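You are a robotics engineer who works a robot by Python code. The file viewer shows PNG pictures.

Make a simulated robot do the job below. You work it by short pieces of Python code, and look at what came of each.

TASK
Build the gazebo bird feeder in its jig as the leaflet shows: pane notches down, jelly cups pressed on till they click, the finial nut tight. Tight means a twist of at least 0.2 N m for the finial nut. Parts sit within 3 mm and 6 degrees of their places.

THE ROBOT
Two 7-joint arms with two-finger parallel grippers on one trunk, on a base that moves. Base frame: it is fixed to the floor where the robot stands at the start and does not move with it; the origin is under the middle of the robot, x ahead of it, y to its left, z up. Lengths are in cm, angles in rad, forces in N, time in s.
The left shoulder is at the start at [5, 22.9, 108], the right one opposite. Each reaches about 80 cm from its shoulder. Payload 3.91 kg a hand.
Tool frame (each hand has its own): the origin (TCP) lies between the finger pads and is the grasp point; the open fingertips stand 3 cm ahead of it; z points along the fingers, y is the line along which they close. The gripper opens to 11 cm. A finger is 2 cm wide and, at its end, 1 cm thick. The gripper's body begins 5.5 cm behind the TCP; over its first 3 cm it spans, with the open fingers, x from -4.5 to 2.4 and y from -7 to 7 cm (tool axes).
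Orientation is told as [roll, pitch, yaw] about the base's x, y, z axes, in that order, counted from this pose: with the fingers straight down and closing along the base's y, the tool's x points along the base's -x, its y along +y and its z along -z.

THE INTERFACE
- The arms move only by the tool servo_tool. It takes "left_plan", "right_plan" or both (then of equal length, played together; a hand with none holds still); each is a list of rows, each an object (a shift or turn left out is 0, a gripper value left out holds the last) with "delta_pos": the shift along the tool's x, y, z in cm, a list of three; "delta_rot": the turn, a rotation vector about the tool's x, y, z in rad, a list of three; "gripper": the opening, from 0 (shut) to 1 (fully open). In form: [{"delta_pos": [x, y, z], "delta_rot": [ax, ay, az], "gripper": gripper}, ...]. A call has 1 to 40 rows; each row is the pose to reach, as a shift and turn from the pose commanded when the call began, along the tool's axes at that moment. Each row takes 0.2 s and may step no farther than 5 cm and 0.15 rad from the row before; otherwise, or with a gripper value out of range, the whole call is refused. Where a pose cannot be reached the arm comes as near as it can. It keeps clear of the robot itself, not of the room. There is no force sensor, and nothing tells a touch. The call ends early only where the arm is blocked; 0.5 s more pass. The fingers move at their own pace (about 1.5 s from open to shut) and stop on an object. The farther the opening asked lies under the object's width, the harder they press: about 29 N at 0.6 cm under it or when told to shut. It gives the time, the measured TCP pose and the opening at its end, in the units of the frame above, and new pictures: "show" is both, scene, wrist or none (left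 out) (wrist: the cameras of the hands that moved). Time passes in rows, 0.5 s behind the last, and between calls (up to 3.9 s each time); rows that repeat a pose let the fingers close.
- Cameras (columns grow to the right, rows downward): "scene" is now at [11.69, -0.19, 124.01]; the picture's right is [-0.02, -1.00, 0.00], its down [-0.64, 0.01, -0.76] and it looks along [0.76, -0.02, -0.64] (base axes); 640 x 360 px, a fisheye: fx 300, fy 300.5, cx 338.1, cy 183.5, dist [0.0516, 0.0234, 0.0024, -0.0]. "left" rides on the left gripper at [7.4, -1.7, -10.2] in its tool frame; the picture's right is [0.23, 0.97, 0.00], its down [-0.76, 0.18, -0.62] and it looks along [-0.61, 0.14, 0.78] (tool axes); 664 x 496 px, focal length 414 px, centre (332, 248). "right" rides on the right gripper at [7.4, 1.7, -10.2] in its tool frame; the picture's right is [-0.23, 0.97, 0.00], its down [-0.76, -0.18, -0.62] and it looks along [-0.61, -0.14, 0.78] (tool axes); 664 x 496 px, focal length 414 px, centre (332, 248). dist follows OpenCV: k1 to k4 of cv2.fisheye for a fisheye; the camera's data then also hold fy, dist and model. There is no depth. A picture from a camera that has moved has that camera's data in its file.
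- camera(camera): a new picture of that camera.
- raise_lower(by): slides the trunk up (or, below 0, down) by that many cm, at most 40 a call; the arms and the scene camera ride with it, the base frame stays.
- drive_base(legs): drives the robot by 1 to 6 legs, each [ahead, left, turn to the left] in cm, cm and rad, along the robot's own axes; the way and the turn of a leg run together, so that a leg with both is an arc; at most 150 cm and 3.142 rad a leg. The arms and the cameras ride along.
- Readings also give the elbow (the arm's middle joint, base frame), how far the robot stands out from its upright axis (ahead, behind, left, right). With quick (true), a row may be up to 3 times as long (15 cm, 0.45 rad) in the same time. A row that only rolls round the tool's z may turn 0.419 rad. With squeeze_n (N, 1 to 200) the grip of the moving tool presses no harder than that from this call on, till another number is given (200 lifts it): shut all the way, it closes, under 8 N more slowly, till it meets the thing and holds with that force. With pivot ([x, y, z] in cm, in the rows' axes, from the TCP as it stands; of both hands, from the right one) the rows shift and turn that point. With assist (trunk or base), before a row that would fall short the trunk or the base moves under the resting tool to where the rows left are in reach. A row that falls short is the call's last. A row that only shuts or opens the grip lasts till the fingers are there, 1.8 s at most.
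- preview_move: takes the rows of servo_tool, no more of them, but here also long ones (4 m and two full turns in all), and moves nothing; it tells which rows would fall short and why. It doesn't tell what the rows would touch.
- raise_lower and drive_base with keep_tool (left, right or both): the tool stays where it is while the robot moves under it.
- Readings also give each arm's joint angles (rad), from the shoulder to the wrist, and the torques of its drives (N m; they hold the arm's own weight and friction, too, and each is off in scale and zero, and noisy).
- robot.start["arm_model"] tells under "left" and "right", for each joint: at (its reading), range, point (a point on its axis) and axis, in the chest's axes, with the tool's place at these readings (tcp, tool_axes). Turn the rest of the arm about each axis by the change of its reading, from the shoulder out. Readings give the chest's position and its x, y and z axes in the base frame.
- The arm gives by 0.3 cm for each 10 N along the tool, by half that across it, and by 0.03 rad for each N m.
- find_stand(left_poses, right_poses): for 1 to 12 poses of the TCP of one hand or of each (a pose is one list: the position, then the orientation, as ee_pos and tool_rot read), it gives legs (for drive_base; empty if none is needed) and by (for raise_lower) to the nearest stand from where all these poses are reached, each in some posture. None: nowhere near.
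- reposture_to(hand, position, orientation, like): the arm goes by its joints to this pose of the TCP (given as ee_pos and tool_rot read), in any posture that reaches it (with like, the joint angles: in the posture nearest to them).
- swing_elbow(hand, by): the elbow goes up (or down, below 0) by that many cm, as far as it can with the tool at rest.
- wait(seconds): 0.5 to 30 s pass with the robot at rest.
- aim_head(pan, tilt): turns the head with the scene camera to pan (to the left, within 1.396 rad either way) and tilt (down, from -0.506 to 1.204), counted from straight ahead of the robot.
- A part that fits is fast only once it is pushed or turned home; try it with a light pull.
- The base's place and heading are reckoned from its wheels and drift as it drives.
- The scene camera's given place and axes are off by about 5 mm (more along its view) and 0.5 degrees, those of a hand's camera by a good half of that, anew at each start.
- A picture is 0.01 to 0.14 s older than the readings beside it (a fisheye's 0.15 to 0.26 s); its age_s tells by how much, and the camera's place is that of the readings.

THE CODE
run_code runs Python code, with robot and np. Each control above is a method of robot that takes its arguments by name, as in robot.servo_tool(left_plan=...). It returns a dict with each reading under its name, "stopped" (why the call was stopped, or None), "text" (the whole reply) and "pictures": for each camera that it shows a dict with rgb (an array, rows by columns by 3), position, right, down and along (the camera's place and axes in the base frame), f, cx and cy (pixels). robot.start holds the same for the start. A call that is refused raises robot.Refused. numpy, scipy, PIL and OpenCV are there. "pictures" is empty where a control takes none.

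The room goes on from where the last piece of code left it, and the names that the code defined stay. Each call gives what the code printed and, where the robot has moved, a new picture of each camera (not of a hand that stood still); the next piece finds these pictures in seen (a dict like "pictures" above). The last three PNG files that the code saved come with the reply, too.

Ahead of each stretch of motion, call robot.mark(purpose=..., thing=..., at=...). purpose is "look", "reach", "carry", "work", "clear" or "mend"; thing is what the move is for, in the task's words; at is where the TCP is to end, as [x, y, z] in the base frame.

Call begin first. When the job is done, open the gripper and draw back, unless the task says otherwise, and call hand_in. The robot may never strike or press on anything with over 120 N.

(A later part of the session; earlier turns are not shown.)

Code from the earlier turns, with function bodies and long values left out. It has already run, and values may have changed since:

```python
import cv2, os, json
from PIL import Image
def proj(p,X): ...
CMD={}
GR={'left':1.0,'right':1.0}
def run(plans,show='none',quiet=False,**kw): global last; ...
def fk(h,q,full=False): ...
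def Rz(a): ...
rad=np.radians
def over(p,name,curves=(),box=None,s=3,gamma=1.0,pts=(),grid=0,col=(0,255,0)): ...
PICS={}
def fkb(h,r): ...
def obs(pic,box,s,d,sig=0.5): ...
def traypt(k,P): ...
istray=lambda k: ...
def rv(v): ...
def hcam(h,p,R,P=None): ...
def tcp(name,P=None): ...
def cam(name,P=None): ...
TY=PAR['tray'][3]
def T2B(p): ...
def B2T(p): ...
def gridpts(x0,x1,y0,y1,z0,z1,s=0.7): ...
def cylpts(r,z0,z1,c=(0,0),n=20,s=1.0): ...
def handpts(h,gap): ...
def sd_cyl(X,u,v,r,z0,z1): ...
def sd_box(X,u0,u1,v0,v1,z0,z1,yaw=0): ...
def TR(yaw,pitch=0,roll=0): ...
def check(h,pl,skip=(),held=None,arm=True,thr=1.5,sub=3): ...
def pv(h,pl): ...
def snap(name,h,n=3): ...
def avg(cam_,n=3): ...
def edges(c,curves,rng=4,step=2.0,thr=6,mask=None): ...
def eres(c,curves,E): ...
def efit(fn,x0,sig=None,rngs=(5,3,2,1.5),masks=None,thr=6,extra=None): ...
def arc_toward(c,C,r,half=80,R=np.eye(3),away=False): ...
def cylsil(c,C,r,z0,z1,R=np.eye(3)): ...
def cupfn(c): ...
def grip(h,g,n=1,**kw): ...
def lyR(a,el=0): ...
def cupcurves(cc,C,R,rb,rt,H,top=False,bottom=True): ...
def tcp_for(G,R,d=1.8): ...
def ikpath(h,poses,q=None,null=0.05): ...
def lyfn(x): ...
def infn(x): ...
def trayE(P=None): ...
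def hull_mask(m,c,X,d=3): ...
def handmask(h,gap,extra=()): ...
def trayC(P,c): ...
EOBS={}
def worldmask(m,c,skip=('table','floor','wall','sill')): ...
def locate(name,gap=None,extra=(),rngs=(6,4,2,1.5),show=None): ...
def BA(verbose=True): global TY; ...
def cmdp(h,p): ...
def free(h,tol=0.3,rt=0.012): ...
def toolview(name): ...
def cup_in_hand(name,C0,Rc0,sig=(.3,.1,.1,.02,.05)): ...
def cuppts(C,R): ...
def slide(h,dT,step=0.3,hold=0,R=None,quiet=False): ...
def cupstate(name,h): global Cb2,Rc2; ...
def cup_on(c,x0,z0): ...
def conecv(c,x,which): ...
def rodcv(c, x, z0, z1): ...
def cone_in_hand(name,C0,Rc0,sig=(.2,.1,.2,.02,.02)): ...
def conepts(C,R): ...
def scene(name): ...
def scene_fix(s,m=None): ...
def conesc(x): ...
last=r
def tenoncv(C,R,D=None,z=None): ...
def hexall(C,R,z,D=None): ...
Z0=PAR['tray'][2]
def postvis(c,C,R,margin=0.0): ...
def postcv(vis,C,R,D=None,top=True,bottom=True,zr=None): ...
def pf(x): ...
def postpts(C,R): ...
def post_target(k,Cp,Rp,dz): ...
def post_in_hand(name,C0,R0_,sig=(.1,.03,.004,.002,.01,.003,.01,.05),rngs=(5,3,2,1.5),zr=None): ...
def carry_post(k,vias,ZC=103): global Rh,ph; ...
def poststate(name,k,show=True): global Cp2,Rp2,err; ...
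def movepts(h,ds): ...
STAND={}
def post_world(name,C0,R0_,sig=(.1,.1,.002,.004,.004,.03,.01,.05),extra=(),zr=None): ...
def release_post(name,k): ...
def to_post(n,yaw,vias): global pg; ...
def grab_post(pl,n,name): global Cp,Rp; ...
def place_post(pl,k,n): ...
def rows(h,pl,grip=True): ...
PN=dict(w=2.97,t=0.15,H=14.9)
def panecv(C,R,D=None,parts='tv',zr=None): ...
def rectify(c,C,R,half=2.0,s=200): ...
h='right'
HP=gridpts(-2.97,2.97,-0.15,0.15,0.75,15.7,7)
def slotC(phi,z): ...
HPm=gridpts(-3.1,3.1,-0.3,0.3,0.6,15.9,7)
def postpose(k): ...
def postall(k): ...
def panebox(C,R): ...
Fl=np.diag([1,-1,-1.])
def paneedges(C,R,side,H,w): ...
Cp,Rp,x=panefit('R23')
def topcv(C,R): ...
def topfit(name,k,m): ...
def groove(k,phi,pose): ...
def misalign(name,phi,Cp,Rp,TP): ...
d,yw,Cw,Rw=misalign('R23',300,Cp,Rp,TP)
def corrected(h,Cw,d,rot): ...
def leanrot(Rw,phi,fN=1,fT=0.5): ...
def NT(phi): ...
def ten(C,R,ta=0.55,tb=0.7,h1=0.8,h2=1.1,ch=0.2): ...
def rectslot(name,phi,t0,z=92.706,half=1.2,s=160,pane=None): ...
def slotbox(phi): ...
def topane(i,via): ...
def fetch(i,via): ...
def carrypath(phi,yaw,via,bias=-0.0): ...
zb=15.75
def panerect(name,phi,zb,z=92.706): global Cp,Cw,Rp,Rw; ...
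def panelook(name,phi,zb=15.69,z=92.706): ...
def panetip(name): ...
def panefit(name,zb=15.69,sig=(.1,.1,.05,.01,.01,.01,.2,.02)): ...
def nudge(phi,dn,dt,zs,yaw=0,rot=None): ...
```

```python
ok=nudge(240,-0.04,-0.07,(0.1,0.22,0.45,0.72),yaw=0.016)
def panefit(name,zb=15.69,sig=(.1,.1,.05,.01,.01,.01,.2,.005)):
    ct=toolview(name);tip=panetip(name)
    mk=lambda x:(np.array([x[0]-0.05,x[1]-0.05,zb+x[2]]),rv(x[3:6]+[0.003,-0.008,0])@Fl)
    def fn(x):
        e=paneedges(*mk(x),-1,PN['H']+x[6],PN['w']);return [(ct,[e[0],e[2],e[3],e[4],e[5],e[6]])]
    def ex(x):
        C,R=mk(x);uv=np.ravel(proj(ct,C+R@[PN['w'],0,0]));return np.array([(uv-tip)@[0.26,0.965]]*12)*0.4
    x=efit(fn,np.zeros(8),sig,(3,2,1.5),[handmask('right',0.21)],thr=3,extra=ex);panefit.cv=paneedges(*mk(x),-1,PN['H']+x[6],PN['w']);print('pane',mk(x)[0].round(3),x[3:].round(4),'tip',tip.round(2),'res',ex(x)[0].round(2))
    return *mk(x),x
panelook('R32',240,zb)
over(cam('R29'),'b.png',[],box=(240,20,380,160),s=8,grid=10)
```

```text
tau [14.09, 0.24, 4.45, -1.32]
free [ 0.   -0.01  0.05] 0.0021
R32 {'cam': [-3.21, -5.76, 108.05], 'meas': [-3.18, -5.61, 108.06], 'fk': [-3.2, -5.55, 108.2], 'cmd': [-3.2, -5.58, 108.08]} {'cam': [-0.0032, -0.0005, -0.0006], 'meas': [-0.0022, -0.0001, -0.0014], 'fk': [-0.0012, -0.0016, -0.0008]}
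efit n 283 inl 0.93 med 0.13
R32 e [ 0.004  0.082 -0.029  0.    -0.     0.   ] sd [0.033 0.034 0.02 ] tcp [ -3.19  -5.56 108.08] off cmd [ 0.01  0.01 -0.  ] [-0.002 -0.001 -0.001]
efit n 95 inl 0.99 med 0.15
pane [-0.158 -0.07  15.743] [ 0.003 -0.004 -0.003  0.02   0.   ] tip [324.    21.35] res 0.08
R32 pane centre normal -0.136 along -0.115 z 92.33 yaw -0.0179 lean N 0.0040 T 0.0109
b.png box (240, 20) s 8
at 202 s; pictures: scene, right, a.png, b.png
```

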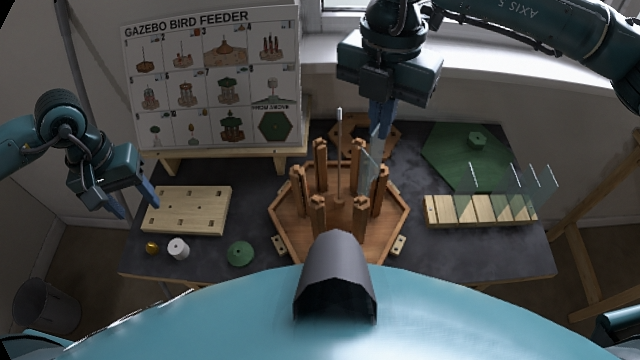

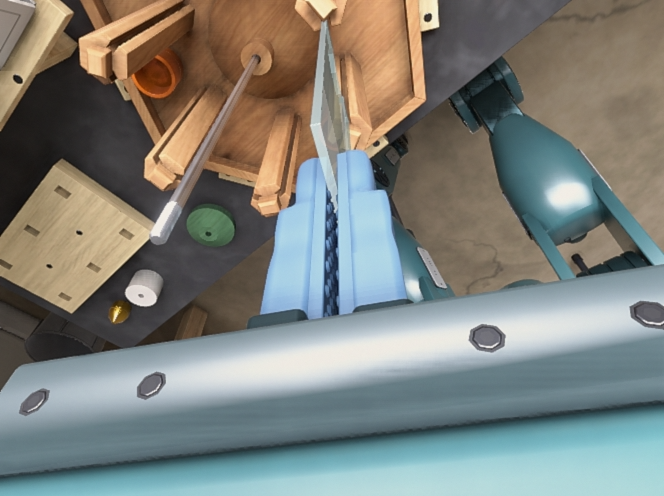

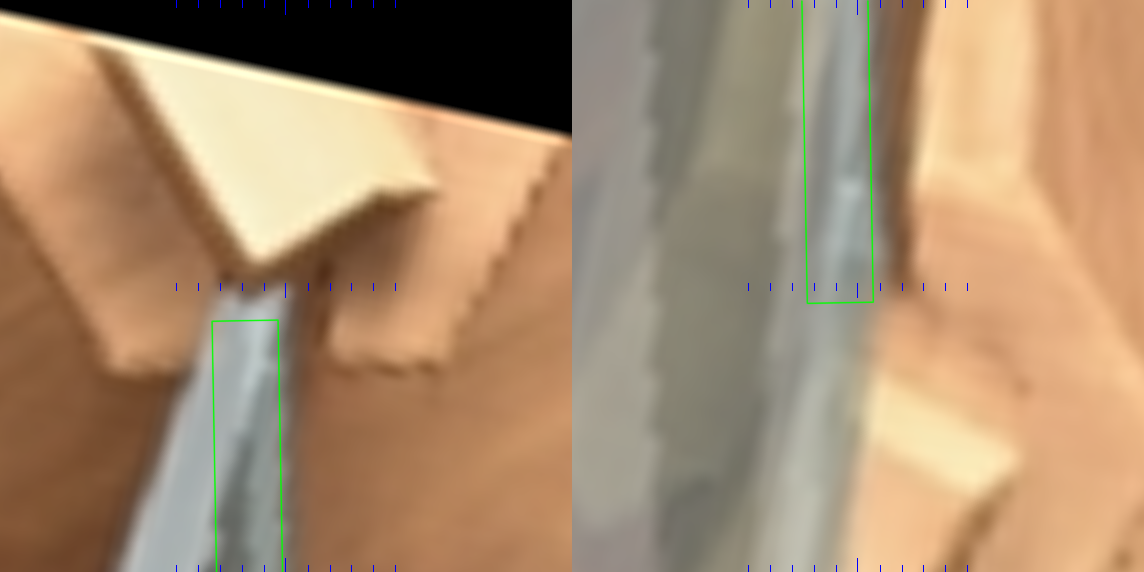

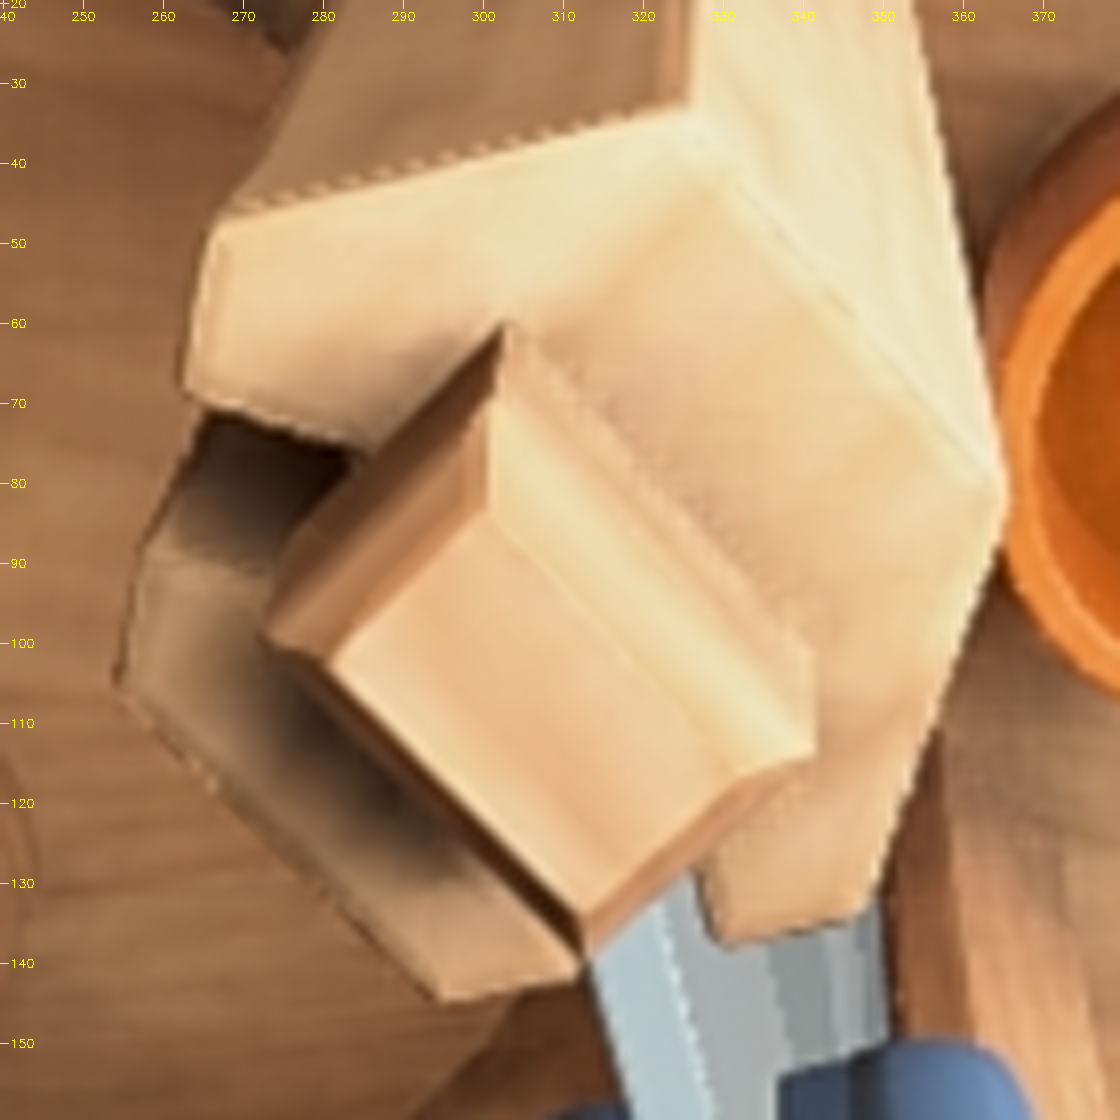

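```python
def seat(phi,dn,dt,yaw,zb):
    N,Tn=NT(phi);p,R=CMD[h];z1=Z0+zb
    zs=[p[2]-0.6,p[2]-1.5]+list(np.linspace(p[2]-2.7,z1+1.7,9))+[z1+0.95,z1+0.5,z1+0.15,z1-0.15]
    pl=[(np.r_[(p+(N*dn+Tn*dt)*min(1,(p[2]-z)/2.5))[:2],z],Rz(yaw*min(1,(p[2]-z)/2.5))@R,0.) for z in zs]
    check(h,pl,held=np.zeros((1,3)),thr=1.2,skip=[('held','post%d'%k) for k in STAND])
    return pl
pl=seat(240,0.08,0,-0.012,zb)
run({h:pl});free(h)
c=snap('R33',h);over(c,'a.png',box=(150,0,520,300),s=3)
```

```text
right 15 rows; near: [(('body', 'rod'), (0.81, 14))] joint margin 0.36 [ 1.5   0.44 -1.79  1.83 -1.69  1.35  1.93]
t 205.5 stopped: None chest [26.3, -9.52, 121.44]
  right [ 67.39 -10.76  93.4 ] [0.001 0.001 2.735] gap 0.17 err [0.17 0.04 0.14] [-0.001 -0.001  0.003]
     q [1.389, 0.457, -1.646, 1.827, -1.768, 1.466, 1.908] tau [12.39, -0.17, 3.71, -0.45, -0.03, -0.03, -0.09]
free [0.1  0.03 0.19] 0.0037
R33 {'cam': [-3.24, -5.63, 93.46], 'meas': [-3.06, -5.62, 93.4], 'fk': [-3.2, -5.63, 93.49], 'cmd': [-3.24, -5.64, 93.26]} {'cam': [-0.0023, 0.0002, 0.0034], 'meas': [-0.0013, -0.0005, 0.0026], 'fk': [-0.0027, 0.0012, 0.0023]}
a.png box (150, 0) s 3
at 206 s; pictures: scene, right, a.png
```

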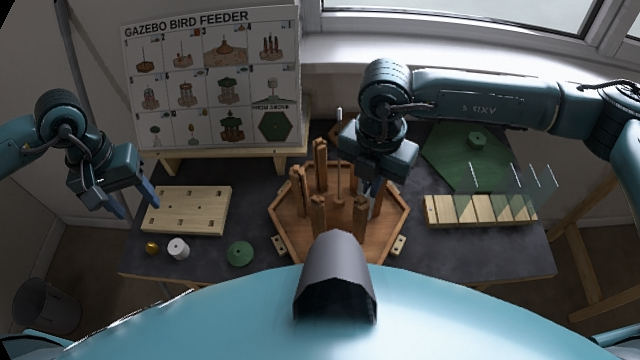

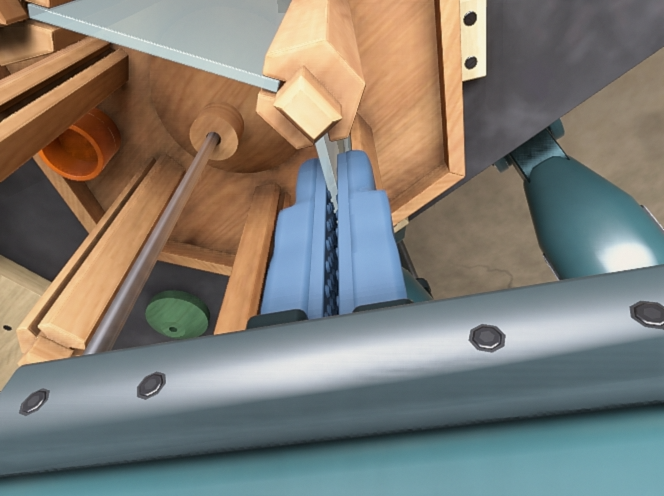

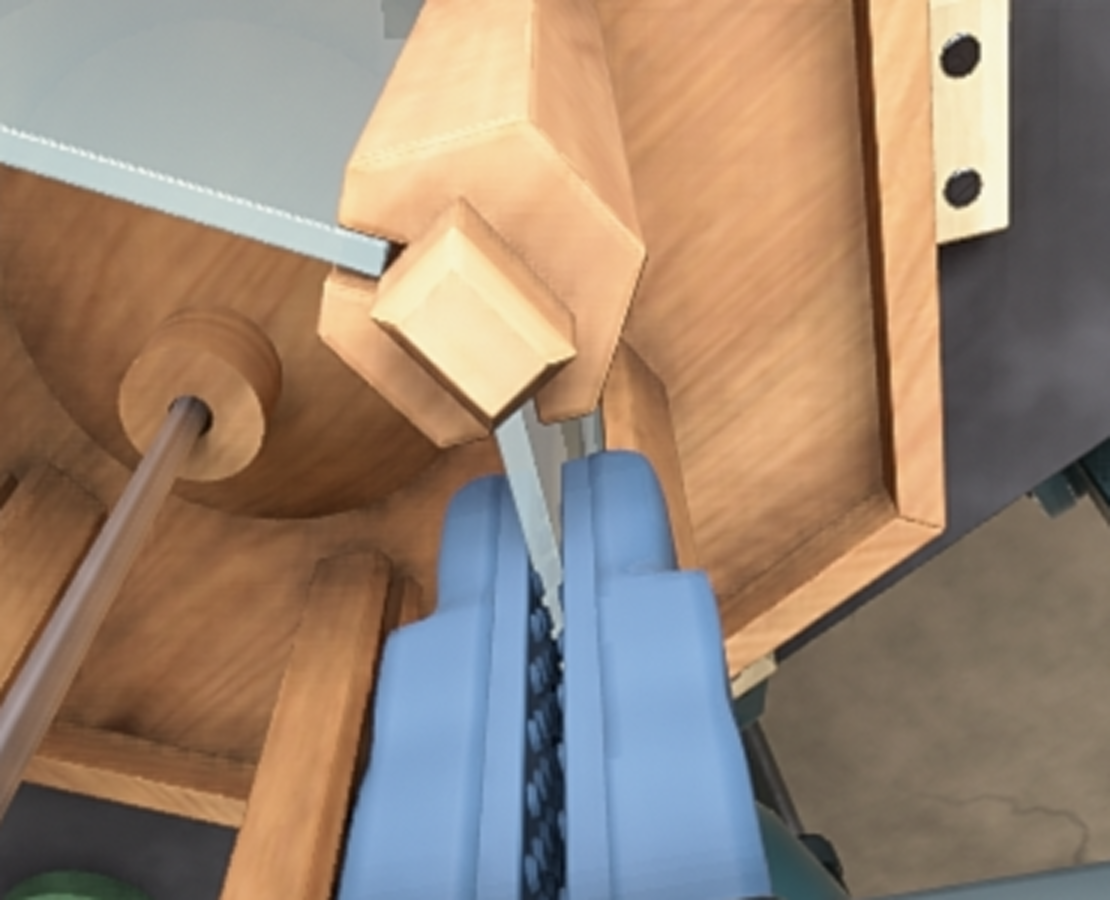

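```python
c=locate('R33',extra=[HPm]);EOBS.pop('R33')
def rectT(c,C,z,half,s,name,ang=0,grid=0.5,gamma=1.0):
    n=int(2*half*s);g=(np.arange(n)+.5)/s-half;A=Rz(TY+rad(ang))
    X=T2B([C[0],C[1],z])+g[None,:,None]*A[:,0]+(-g)[:,None,None]*A[:,1]
    uv=proj(c,X.reshape(-1,3)).reshape(n,n,2).astype(np.float32);im=cv2.remap(c['rgb'],uv[...,0],uv[...,1],cv2.INTER_CUBIC)
    im=np.ascontiguousarray((255*(im/255.)**gamma).astype(np.uint8))
    k=int(half/grid)
    for a in np.arange(-k,k+1)*grid:
        for b in np.arange(-k,k+1)*grid: cv2.circle(im,(int((a+half)*s),int((b+half)*s)),3 if a==0 or b==0 else 1,(0,0,255),-1)
    if name: Image.fromarray(im).save(name)
    return im
rectT(c,slotC(300,0),92.6,4.2,150,'a.png',ang=30)
Image.fromarray(np.hstack([rectT(c,[0,-7.505],z,1.7,150,None,ang=270) for z in(92.706,93.5,93.8)])).save('b.png')
```

```text
efit n 369 inl 1.00 med 0.11
R33 e [-0.034  0.015 -0.013 -0.    -0.    -0.001] sd [0.025 0.015 0.014] tcp [-3.2  -5.61 93.44] off cmd [0.04 0.04 0.18] [-0.002  0.     0.002]
at 206 s; pictures: a.png, b.png
```

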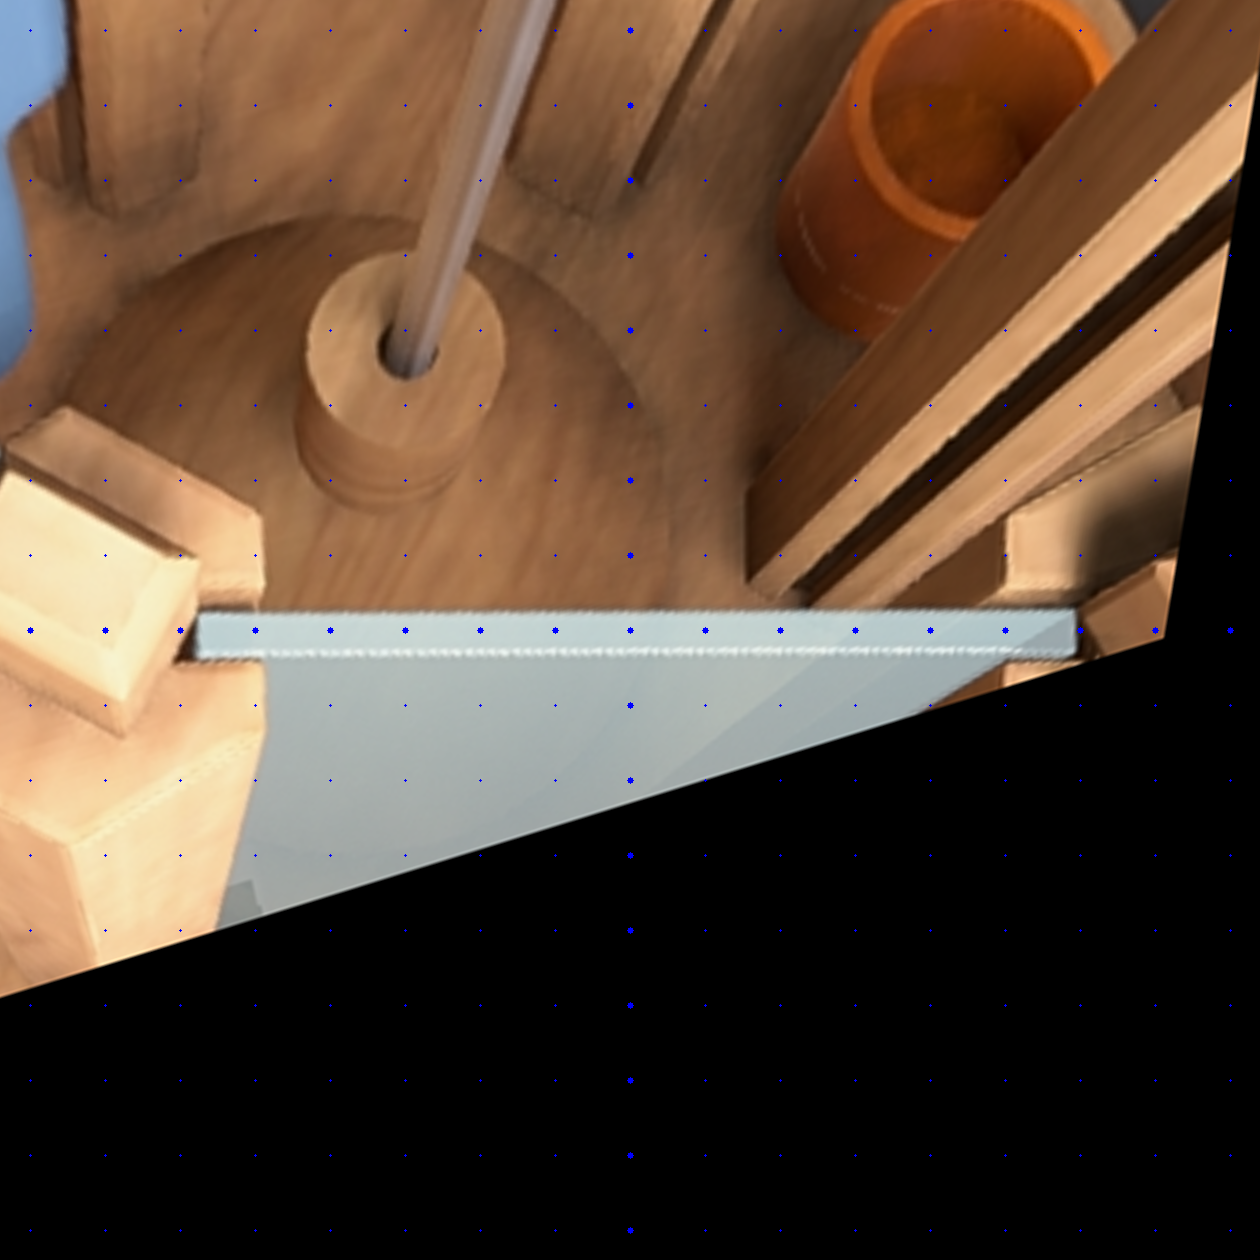

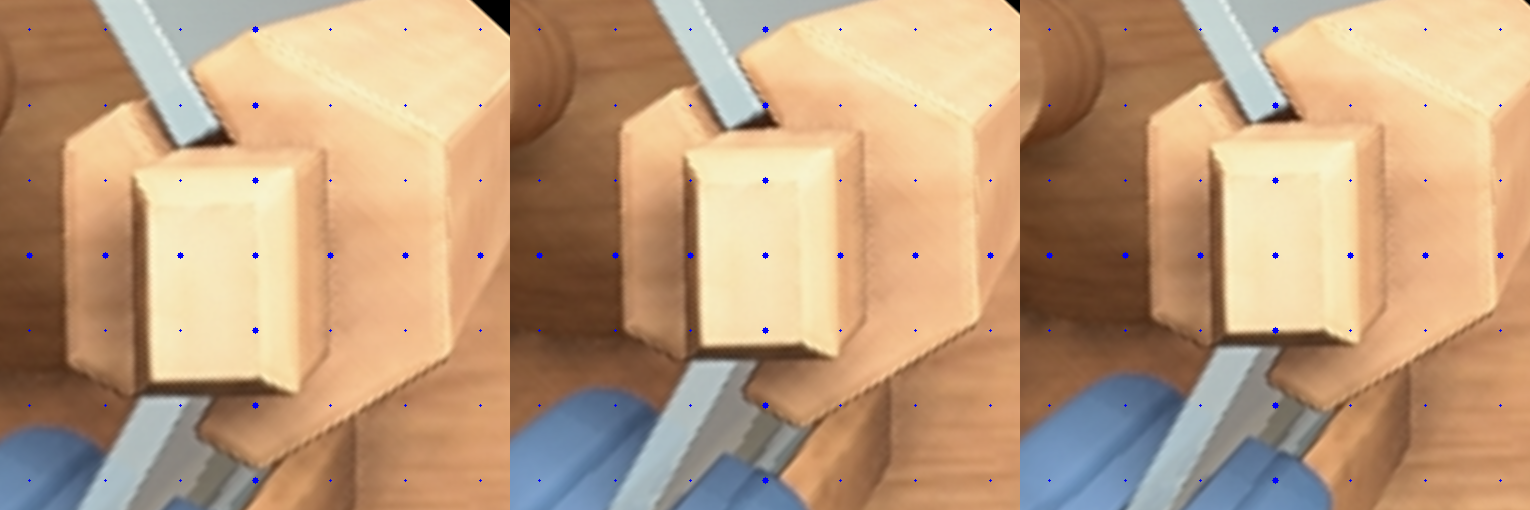

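```python
slotbox(240)
GR[h]=0.3;via=[dict(p=T2B([-3.5,-8,98.3]),v=2.5)];check(h,topane(1,via),thr=1.2);GR[h]=0.
fetch(1,via)
pl=carrypath(0,-90,[dict(p=T2B([2.0,-21,111.2]),R=TR(-165),v=3.5),dict(p=T2B([6.6,-2.0,111.0]),R=TR(-95),v=3.5,w=0.14)],bias=-0.0)
check(h,pl,held=HP,thr=1.5);pv(h,pl)
```

```text
right 14 rows; near: [(('fing', 'pane1'), (0.61, 13)), (('body', 'rod'), (0.81, 1)), (('fing', 'post270'), (1.01, 3))] joint margin 0.51 [ 1.41  0.98 -1.7   1.82 -1.72  1.34  0.87]
t 209.5 stopped: None chest [26.31, -9.51, 121.48]
  right [ 73.11 -30.88  92.17] [-0.004  0.    -3.032] gap 3.29 err [-0.05 -0.01 -0.03] [ 0.004  0.    -0.001]
     q [1.384, 0.983, -1.656, 1.824, -1.735, 1.361, 0.869] tau [13.1, 1.26, 4.2, -0.23, -0.01, 0.08, 0.0]
free [-0.02 -0.01  0.07] 0.0049
gap 0.19
right 20 rows; near: [(('held', 'grack'), (-0.78, 1)), (('held', 'post330'), (0.5, 19)), (('held', 'post30'), (0.5, 19)), (('held', 'table'), (0.74, 0))] joint margin 0.30 [ 1.81  0.17 -1.67  1.29 -1.33  1.58 -0.46]
every row is in reach
at 210 s; pictures: scene, right
```

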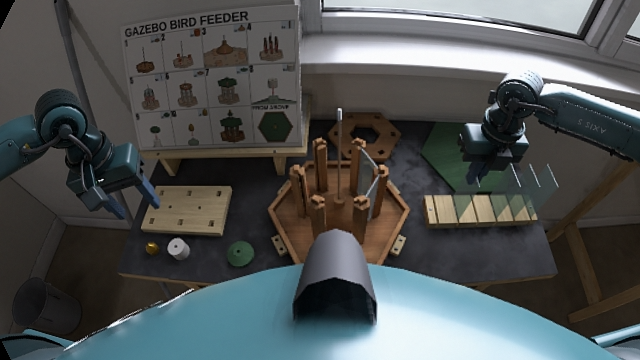

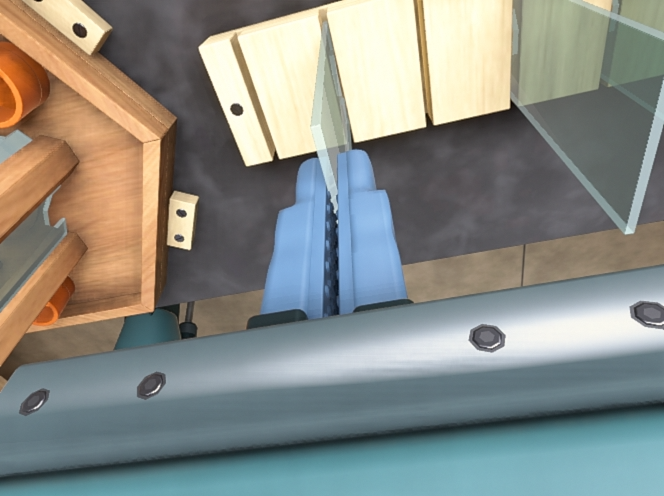

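```python
robot.mark(purpose='carry',thing='pane',at=T2B(slotC(0,93.4)).round(1).tolist())
run({h:pl});free(h)
zb=15.77
panelook('R34',0,zb)
over(toolview('R34'),'b.png',panefit.cv,box=(300,0,370,150),s=6)
```

```text
t 214.7 stopped: None chest [26.36, -9.58, 121.35]
  right [ 76.21  -4.13 110.19] [ 0.    -0.004 -1.459] gap 0.19 err [-0.07 -0.01  0.09] [-0.004 -0.     0.001]
     q [1.674, 0.169, -1.464, 1.288, -1.508, 1.721, -0.44] tau [16.5, 0.33, 4.12, -1.43, -0.05, 0.04, -0.06]
free [-0.05 -0.    0.13] 0.0037
R34 {'cam': [6.52, -0.07, 110.05], 'meas': [6.43, -0.01, 110.19], 'fk': [6.47, 0.01, 110.27], 'cmd': [6.5, 0.0, 110.1]} {'cam': [-0.0042, 0.0003, -0.0003], 'meas': [-0.004, -0.0004, 0.0013], 'fk': [-0.003, 0.0001, 0.0022]}
efit n 230 inl 0.99 med 0.17
R34 e [-0.057  0.12  -0.023  0.     0.    -0.004] sd [0.045 0.047 0.025] tcp [  6.43   0.1  110.15] off cmd [-0.07  0.1   0.05] [-0.003  0.    -0.003]
efit n 95 inl 0.95 med 0.10
pane [-0.117 -0.039 15.768] [-0.     0.002 -0.002  0.028  0.   ] tip [324.    20.52] res 0.07
R34 pane centre normal -0.120 along -0.066 z 94.38 yaw 0.0011 lean N 0.0036 T 0.0092
b.png box (300, 0) s 6
at 215 s; pictures: scene, right, a.png, b.png
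```

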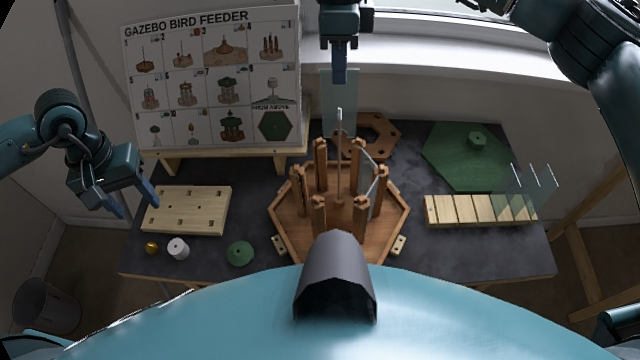

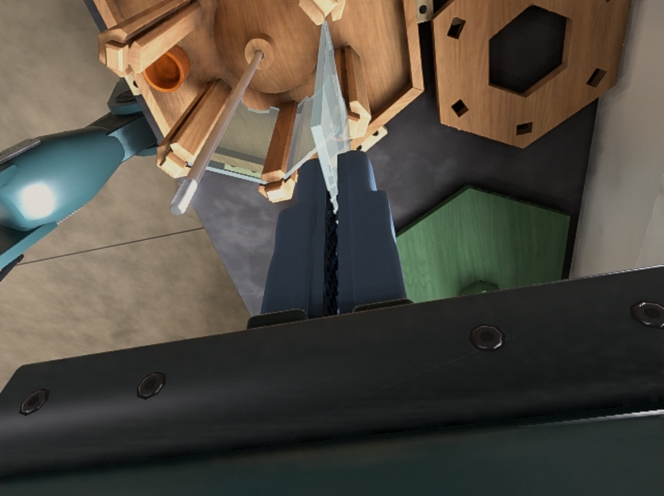

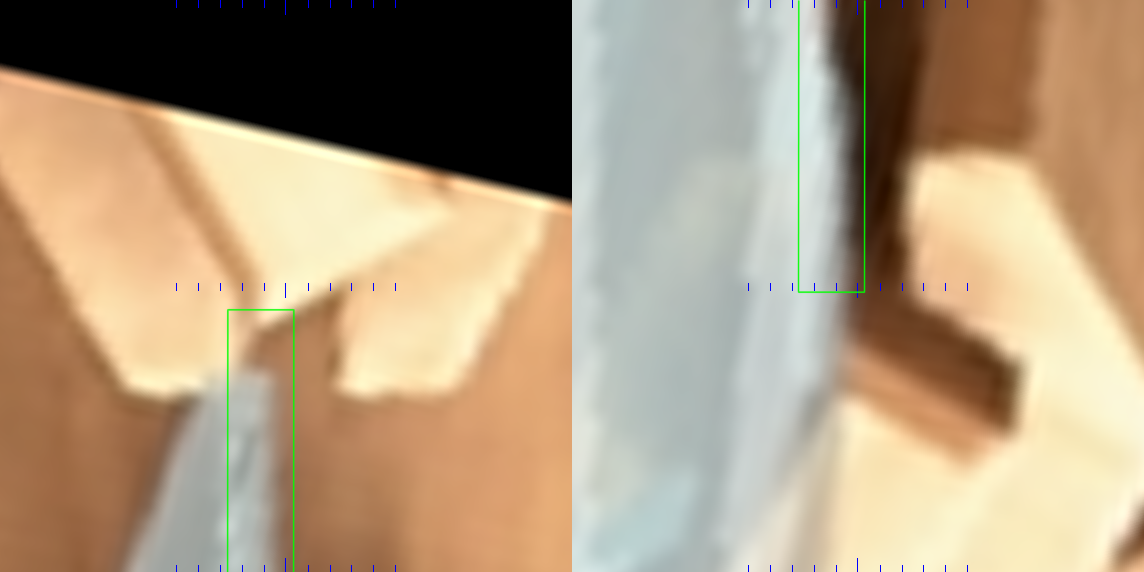

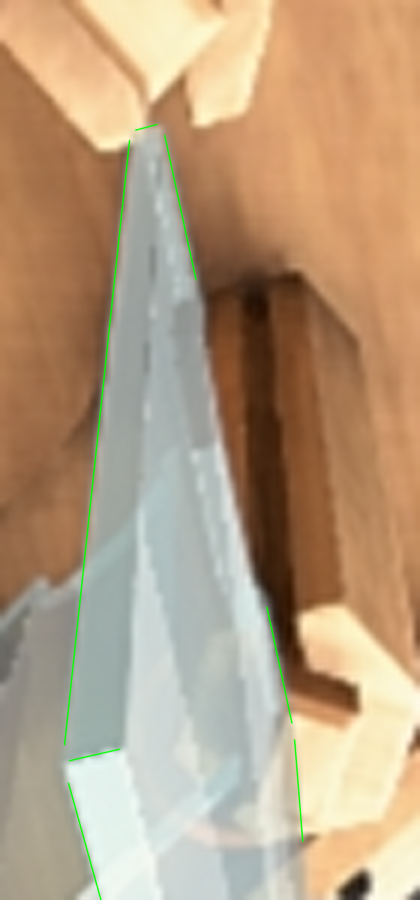

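```python
s=scene_fix(scene('S13'))
def rectV(c,u,v0,z0,hv,hz,s,gamma=0.6):
    gv=hv-(np.arange(int(2*hv*s))+.5)/s;gz=hz-(np.arange(int(2*hz*s))+.5)/s
    X=T2B([u,v0,z0])+gv[None,:,None]*Rz(TY)[:,1]+gz[:,None,None]*np.array([0,0,1.])
    uv=proj(c,X.reshape(-1,3)).reshape(len(gz),len(gv),2).astype(np.float32);im=cv2.remap(c['rgb'],uv[...,0],uv[...,1],cv2.INTER_CUBIC)
    return np.ascontiguousarray((255*(im/255.)**gamma).astype(np.uint8)),gv,gz
im,gv,gz=rectV(s,6.5,0,96,6,8,70)
for v in(-3.75,-2.95,0,2.95,3.75):
    x=int((6-v)*70)
    for y in range(0,im.shape[0],60): cv2.line(im,(x,y),(x,y+12),(0,255,0),1)
Image.fromarray(im).save('a.png')
```

```text
efit n 252 inl 0.86 med 0.16
scene fix [-0.055 -0.02  -0.221  0.    -0.    -0.   ]
at 215 s; pictures: a.png
```

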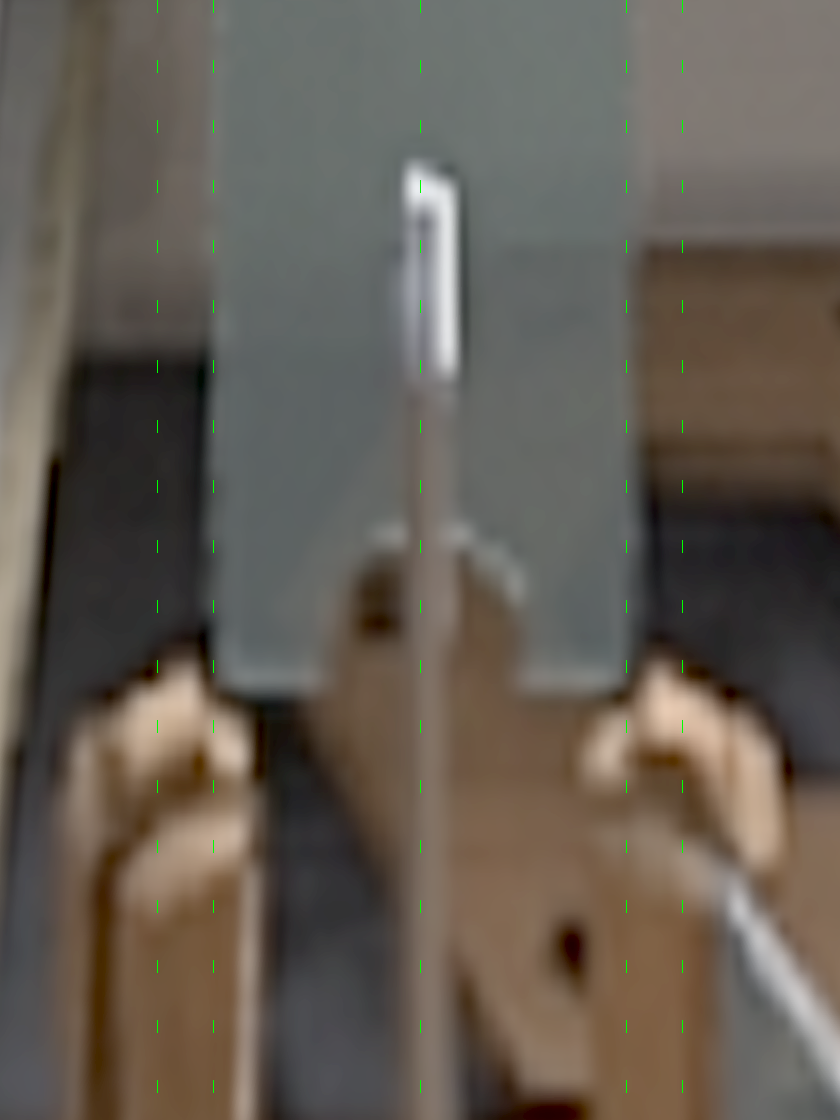

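```python
nudge(0,0.06,0.02,(0.25,0.55,0.85,1.1,1.35))
panelook('R35',0,zb)
```

```text
tau [16.76, 0.34, 4.29, -1.38]
free [0.04 0.06 0.02] 0.0024
R35 {'cam': [6.64, 0.0, 108.76], 'meas': [6.63, 0.1, 108.7], 'fk': [6.59, 0.04, 108.84], 'cmd': [6.56, 0.02, 108.75]} {'cam': [-0.0025, 0.0014, 0.0007], 'meas': [-0.0041, 0.0006, 0.0013], 'fk': [-0.0023, 0.0007, -0.0002]}
efit n 244 inl 0.99 med 0.15
R35 e [-0.101  0.072 -0.012  0.     0.    -0.001] sd [0.045 0.044 0.023] tcp [  6.53   0.13 108.75] off cmd [-0.03  0.11  0.  ] [-0.003  0.001 -0.001]
efit n 95 inl 0.97 med 0.11
pane [-0.178 -0.045 15.772] [ 0.    -0.    -0.005 -0.036  0.   ] tip [324.    21.95] res -0.01
R35 pane centre normal -0.043 along -0.083 z 92.98 yaw -0.0043 lean N 0.0045 T 0.0105
at 216 s; pictures: scene, right, a.png
```

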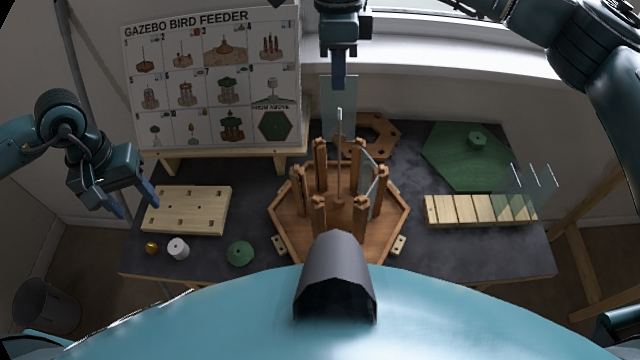

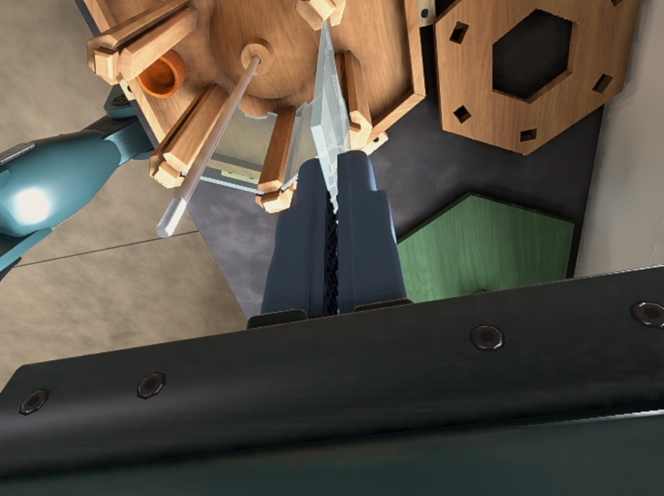

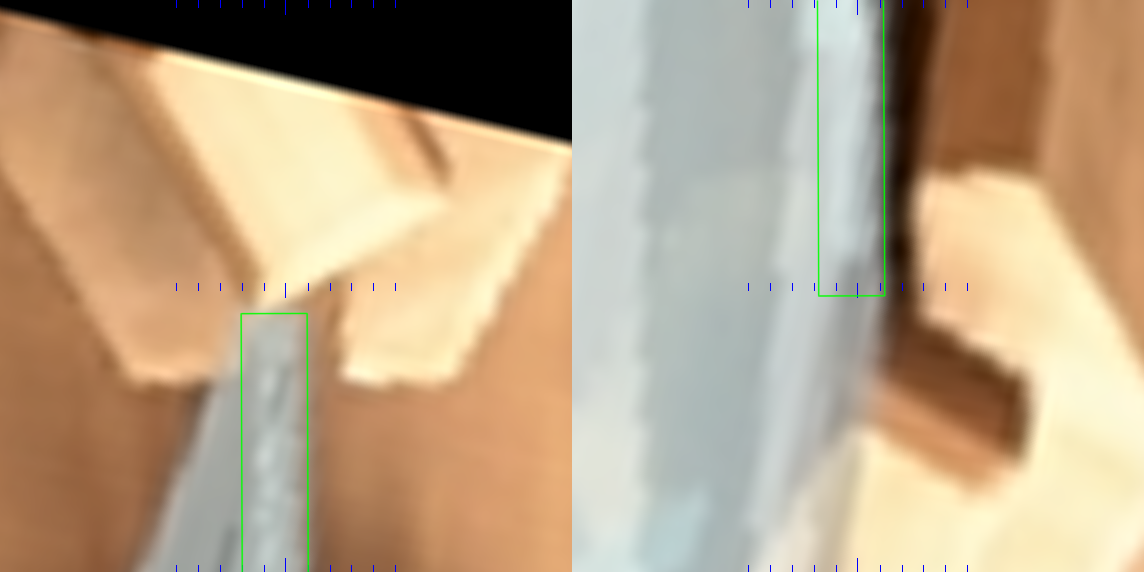

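```python
ok=nudge(0,0.04,0.0,(0.12,0.35,0.65))
if ok and last['right_joint torques'][0]>15.3:
    pl=seat(0,0.03,0.03,0,zb);run({h:pl});free(h)
    c=snap('R36',h);over(c,'a.png',box=(0,0,520,300),s=2)
else: panelook('R36',0,zb)
```

```text
tau [16.48, 0.6, 4.01, -1.03]
free [ 0.01 -0.09  0.09] 0.0025
right 15 rows; near: [(('body', 'rod'), (0.93, 6))] joint margin 0.35 [ 1.49  0.16 -1.75  1.27 -1.59  1.37 -0.45]
t 220.2 stopped: None chest [26.35, -9.58, 121.35]
  right [76.54 -3.99 93.37] [-0.001 -0.004 -1.459] gap 0.19 err [0.14 0.06 0.09] [-0.004  0.001  0.001]
     q [1.41, 0.166, -1.621, 1.269, -1.7, 1.454, -0.452] tau [15.85, -0.51, 3.75, -0.66, 0.09, -0.08, -0.07]
free [0.07 0.01 0.14] 0.0029
R36 {'cam': [6.61, 0.04, 93.51], 'meas': [6.78, 0.1, 93.37], 'fk': [6.63, 0.0, 93.47], 'cmd': [6.63, 0.05, 93.28]} {'cam': [-0.0056, 0.001, -0.0001], 'meas': [-0.0041, 0.0006, 0.0013], 'fk': [-0.0026, 0.0012, -0.0001]}
a.png box (0, 0) s 2
at 220 s; pictures: scene, right, a.png
```

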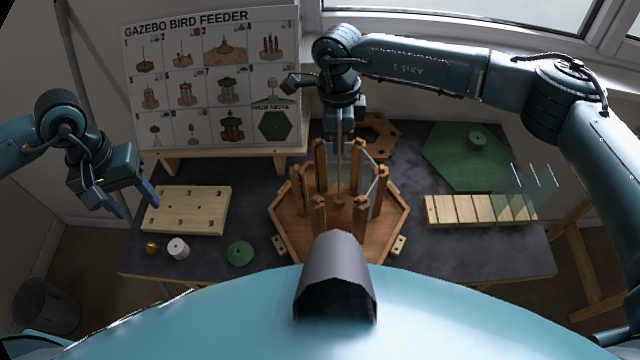

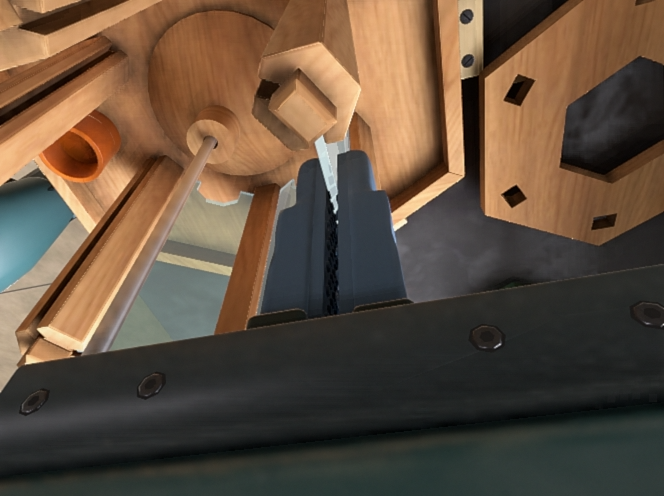

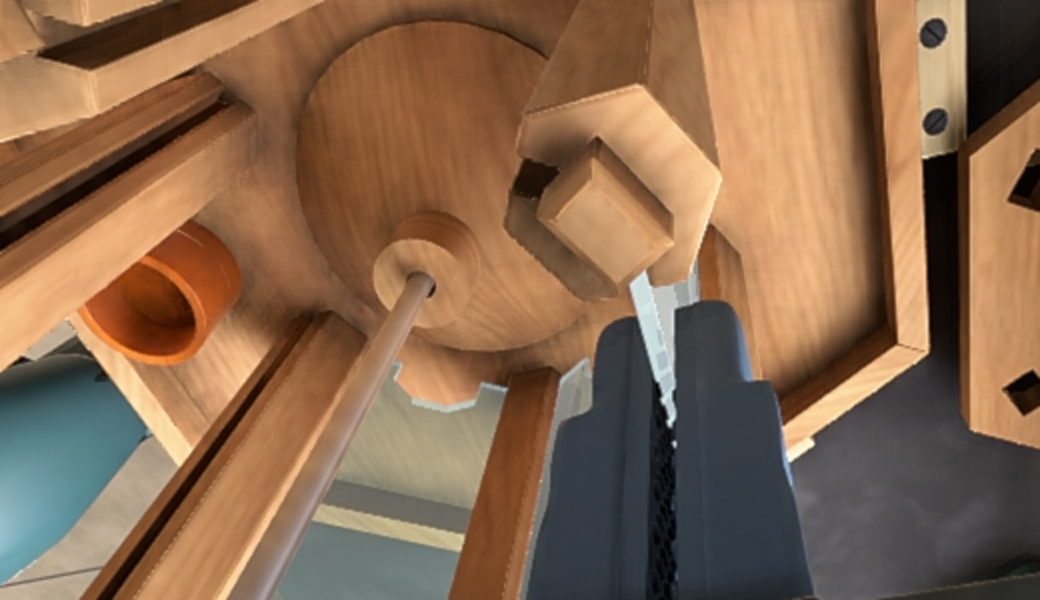

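```python
s=scene_fix(scene('S14'))
q=np.array(last['right_joint angles']);C=np.array(last['chest axes']).T;ch=np.array(last['chest position'])
pts=fk(h,q,True)[2]@C.T+ch;print(B2T(pts).round(1))
E_,W_=pts[3],pts[5];ax=(E_-W_)/np.linalg.norm(E_-W_)
cv=[np.linspace(W_,E_,20)]
for r in(3,4):
    o=[[],[]]
    for t in np.linspace(0,30,16):
        P=W_+ax*t;n=np.cross(ax,P-s['position']);n/=np.linalg.norm(n);o[0].append(P+n*r);o[1].append(P-n*r)
    cv+=[np.array(x) for x in o]
over(s,'a.png',cv,box=(280,0,620,160),s=4,gamma=0.6,pts=[W_+ax*t for t in(0,6.5,13)])
print(last['right_elbow'])
```

```text
efit n 243 inl 0.86 med 0.17
scene fix [-0.037 -0.023 -0.227  0.    -0.    -0.   ]
[[-38.7 -16.4 121.4]
 [-38.6 -22.8 121.4]
 [-29.6 -24.3 119.9]
 [ -8.1 -25.8 116.3]
 [ -2.2 -18.2 114.9]
 [  6.7   0.1 112.5]
 [  6.6   0.  107. ]]
a.png box (280, 0) s 4
[64.61, -31.49, 116.29]
at 220 s; pictures: a.png
```

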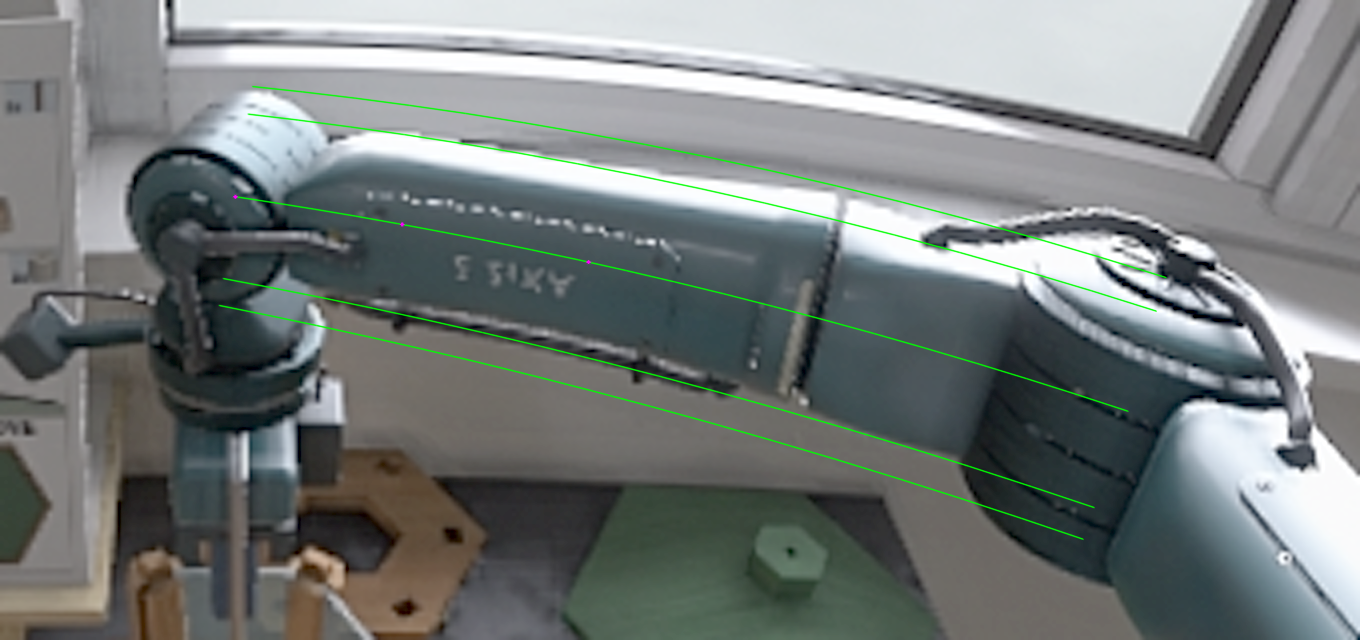

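```python
slotbox(0)
GR[h]=0.3;via=[dict(p=T2B([7.6,-3.5,98.4]),R=TR(-96),v=2.5)];check(h,topane(3,via),thr=1.2);GR[h]=0.
fetch(3,via)
pl=carrypath(60,-210,[dict(p=T2B([2.0,-29,111.3]),R=TR(-184),v=3.5),dict(p=T2B([7.0,-5,111.3]),R=TR(-200),v=4),dict(p=T2B([6.5,2,111.2]),R=TR(-206),v=3.5),dict(p=T2B([3.9,5.2,110.9]),R=TR(-210),v=2.5)])
check(h,pl,held=HP,thr=2.5);pv(h,pl)
```

```text
right 21 rows; near: [(('fing', 'pane4'), (0.46, 20)), (('fing', 'pane3'), (0.58, 18)), (('fing', 'post330'), (0.82, 3)), (('body', 'rod'), (0.93, 0))] joint margin 0.51 [ 1.39  1.17 -1.67  1.74 -1.69  1.33  0.6 ]
t 225.3 stopped: None chest [26.32, -9.54, 121.5]
  right [ 74.12 -40.34  92.33] [ 0.     0.    -3.031] gap 3.28 err [-0.02  0.08  0.13] [0. 0. 0.]
     q [1.323, 1.169, -1.581, 1.74, -1.709, 1.353, 0.592] tau [10.96, 1.51, 4.2, -0.62, -0.09, -0.04, 0.01]
free [-0.02  0.04  0.12] 0.0014
gap 0.14
right 20 rows; near: [(('held', 'grack'), (-0.85, 1)), (('held', 'post30'), (0.5, 19)), (('held', 'post90'), (0.5, 19)), (('held', 'table'), (0.75, 0)), (('held', 'roof'), (1.56, 0)), (('held', 'post330'), (1.96, 15)), (('fing', 'pane4'), (2.05, 0))] joint margin 0.24 [ 1.84  0.04 -1.69  1.29 -1.28  1.54  1.75]
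every row is in reach
at 226 s; pictures: scene, right
```

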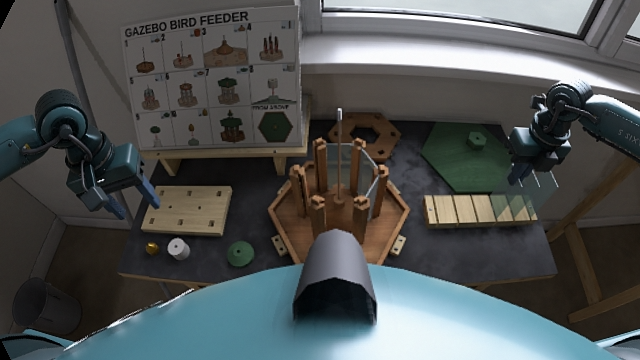

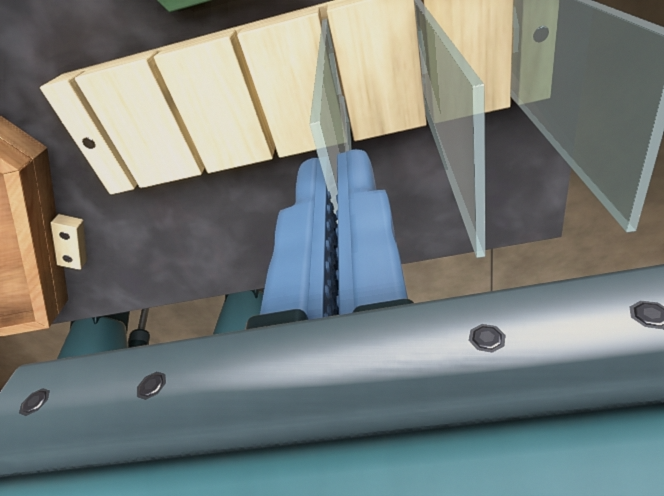

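```python
robot.mark(purpose='carry',thing='pane',at=T2B(slotC(60,93.4)).round(1).tolist())
run({h:pl});free(h)
zb=15.83
panelook('R37',60,zb)
over(toolview('R37'),'b.png',panefit.cv,box=(300,0,370,150),s=6)
```

```text
t 230.5 stopped: None chest [26.33, -9.53, 121.55]
  right [ 72.36   1.21 109.98] [0.    0.004 2.731] gap 0.14 err [-0.06  0.09 -0.12] [-0.002 -0.004  0.003]
     q [1.688, 0.044, -1.482, 1.292, -1.487, 1.693, 1.784] tau [16.41, 0.58, 4.17, -1.3, 0.09, 0.09, -0.08]
free [-0.08  0.08 -0.02] 0.0038
R37 {'cam': [3.04, 5.66, 109.99], 'meas': [3.2, 5.73, 109.98], 'fk': [3.16, 5.71, 110.18], 'cmd': [3.25, 5.63, 110.1]} {'cam': [-0.0009, -0.0025, 0.0022], 'meas': [-0.0016, -0.0037, 0.0026], 'fk': [-0.0008, -0.0033, 0.0017]}
efit n 270 inl 0.97 med 0.12
R37 e [ 0.016  0.059  0.037 -0.    -0.     0.   ] sd [0.034 0.036 0.02 ] tcp [  3.15   5.76 110.09] off cmd [-0.1   0.13 -0.01] [-0.001 -0.003  0.002]
efit n 96 inl 0.94 med 0.09
pane [-0.032 -0.044 15.829] [-0.     0.004 -0.004  0.069  0.   ] tip [324.    18.33] res 0.15
R37 pane centre normal 0.108 along 0.124 z 94.26 yaw -0.0058 lean N -0.0029 T -0.0002
b.png box (300, 0) s 6
at 231 s; pictures: scene, right, a.png, b.png
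```

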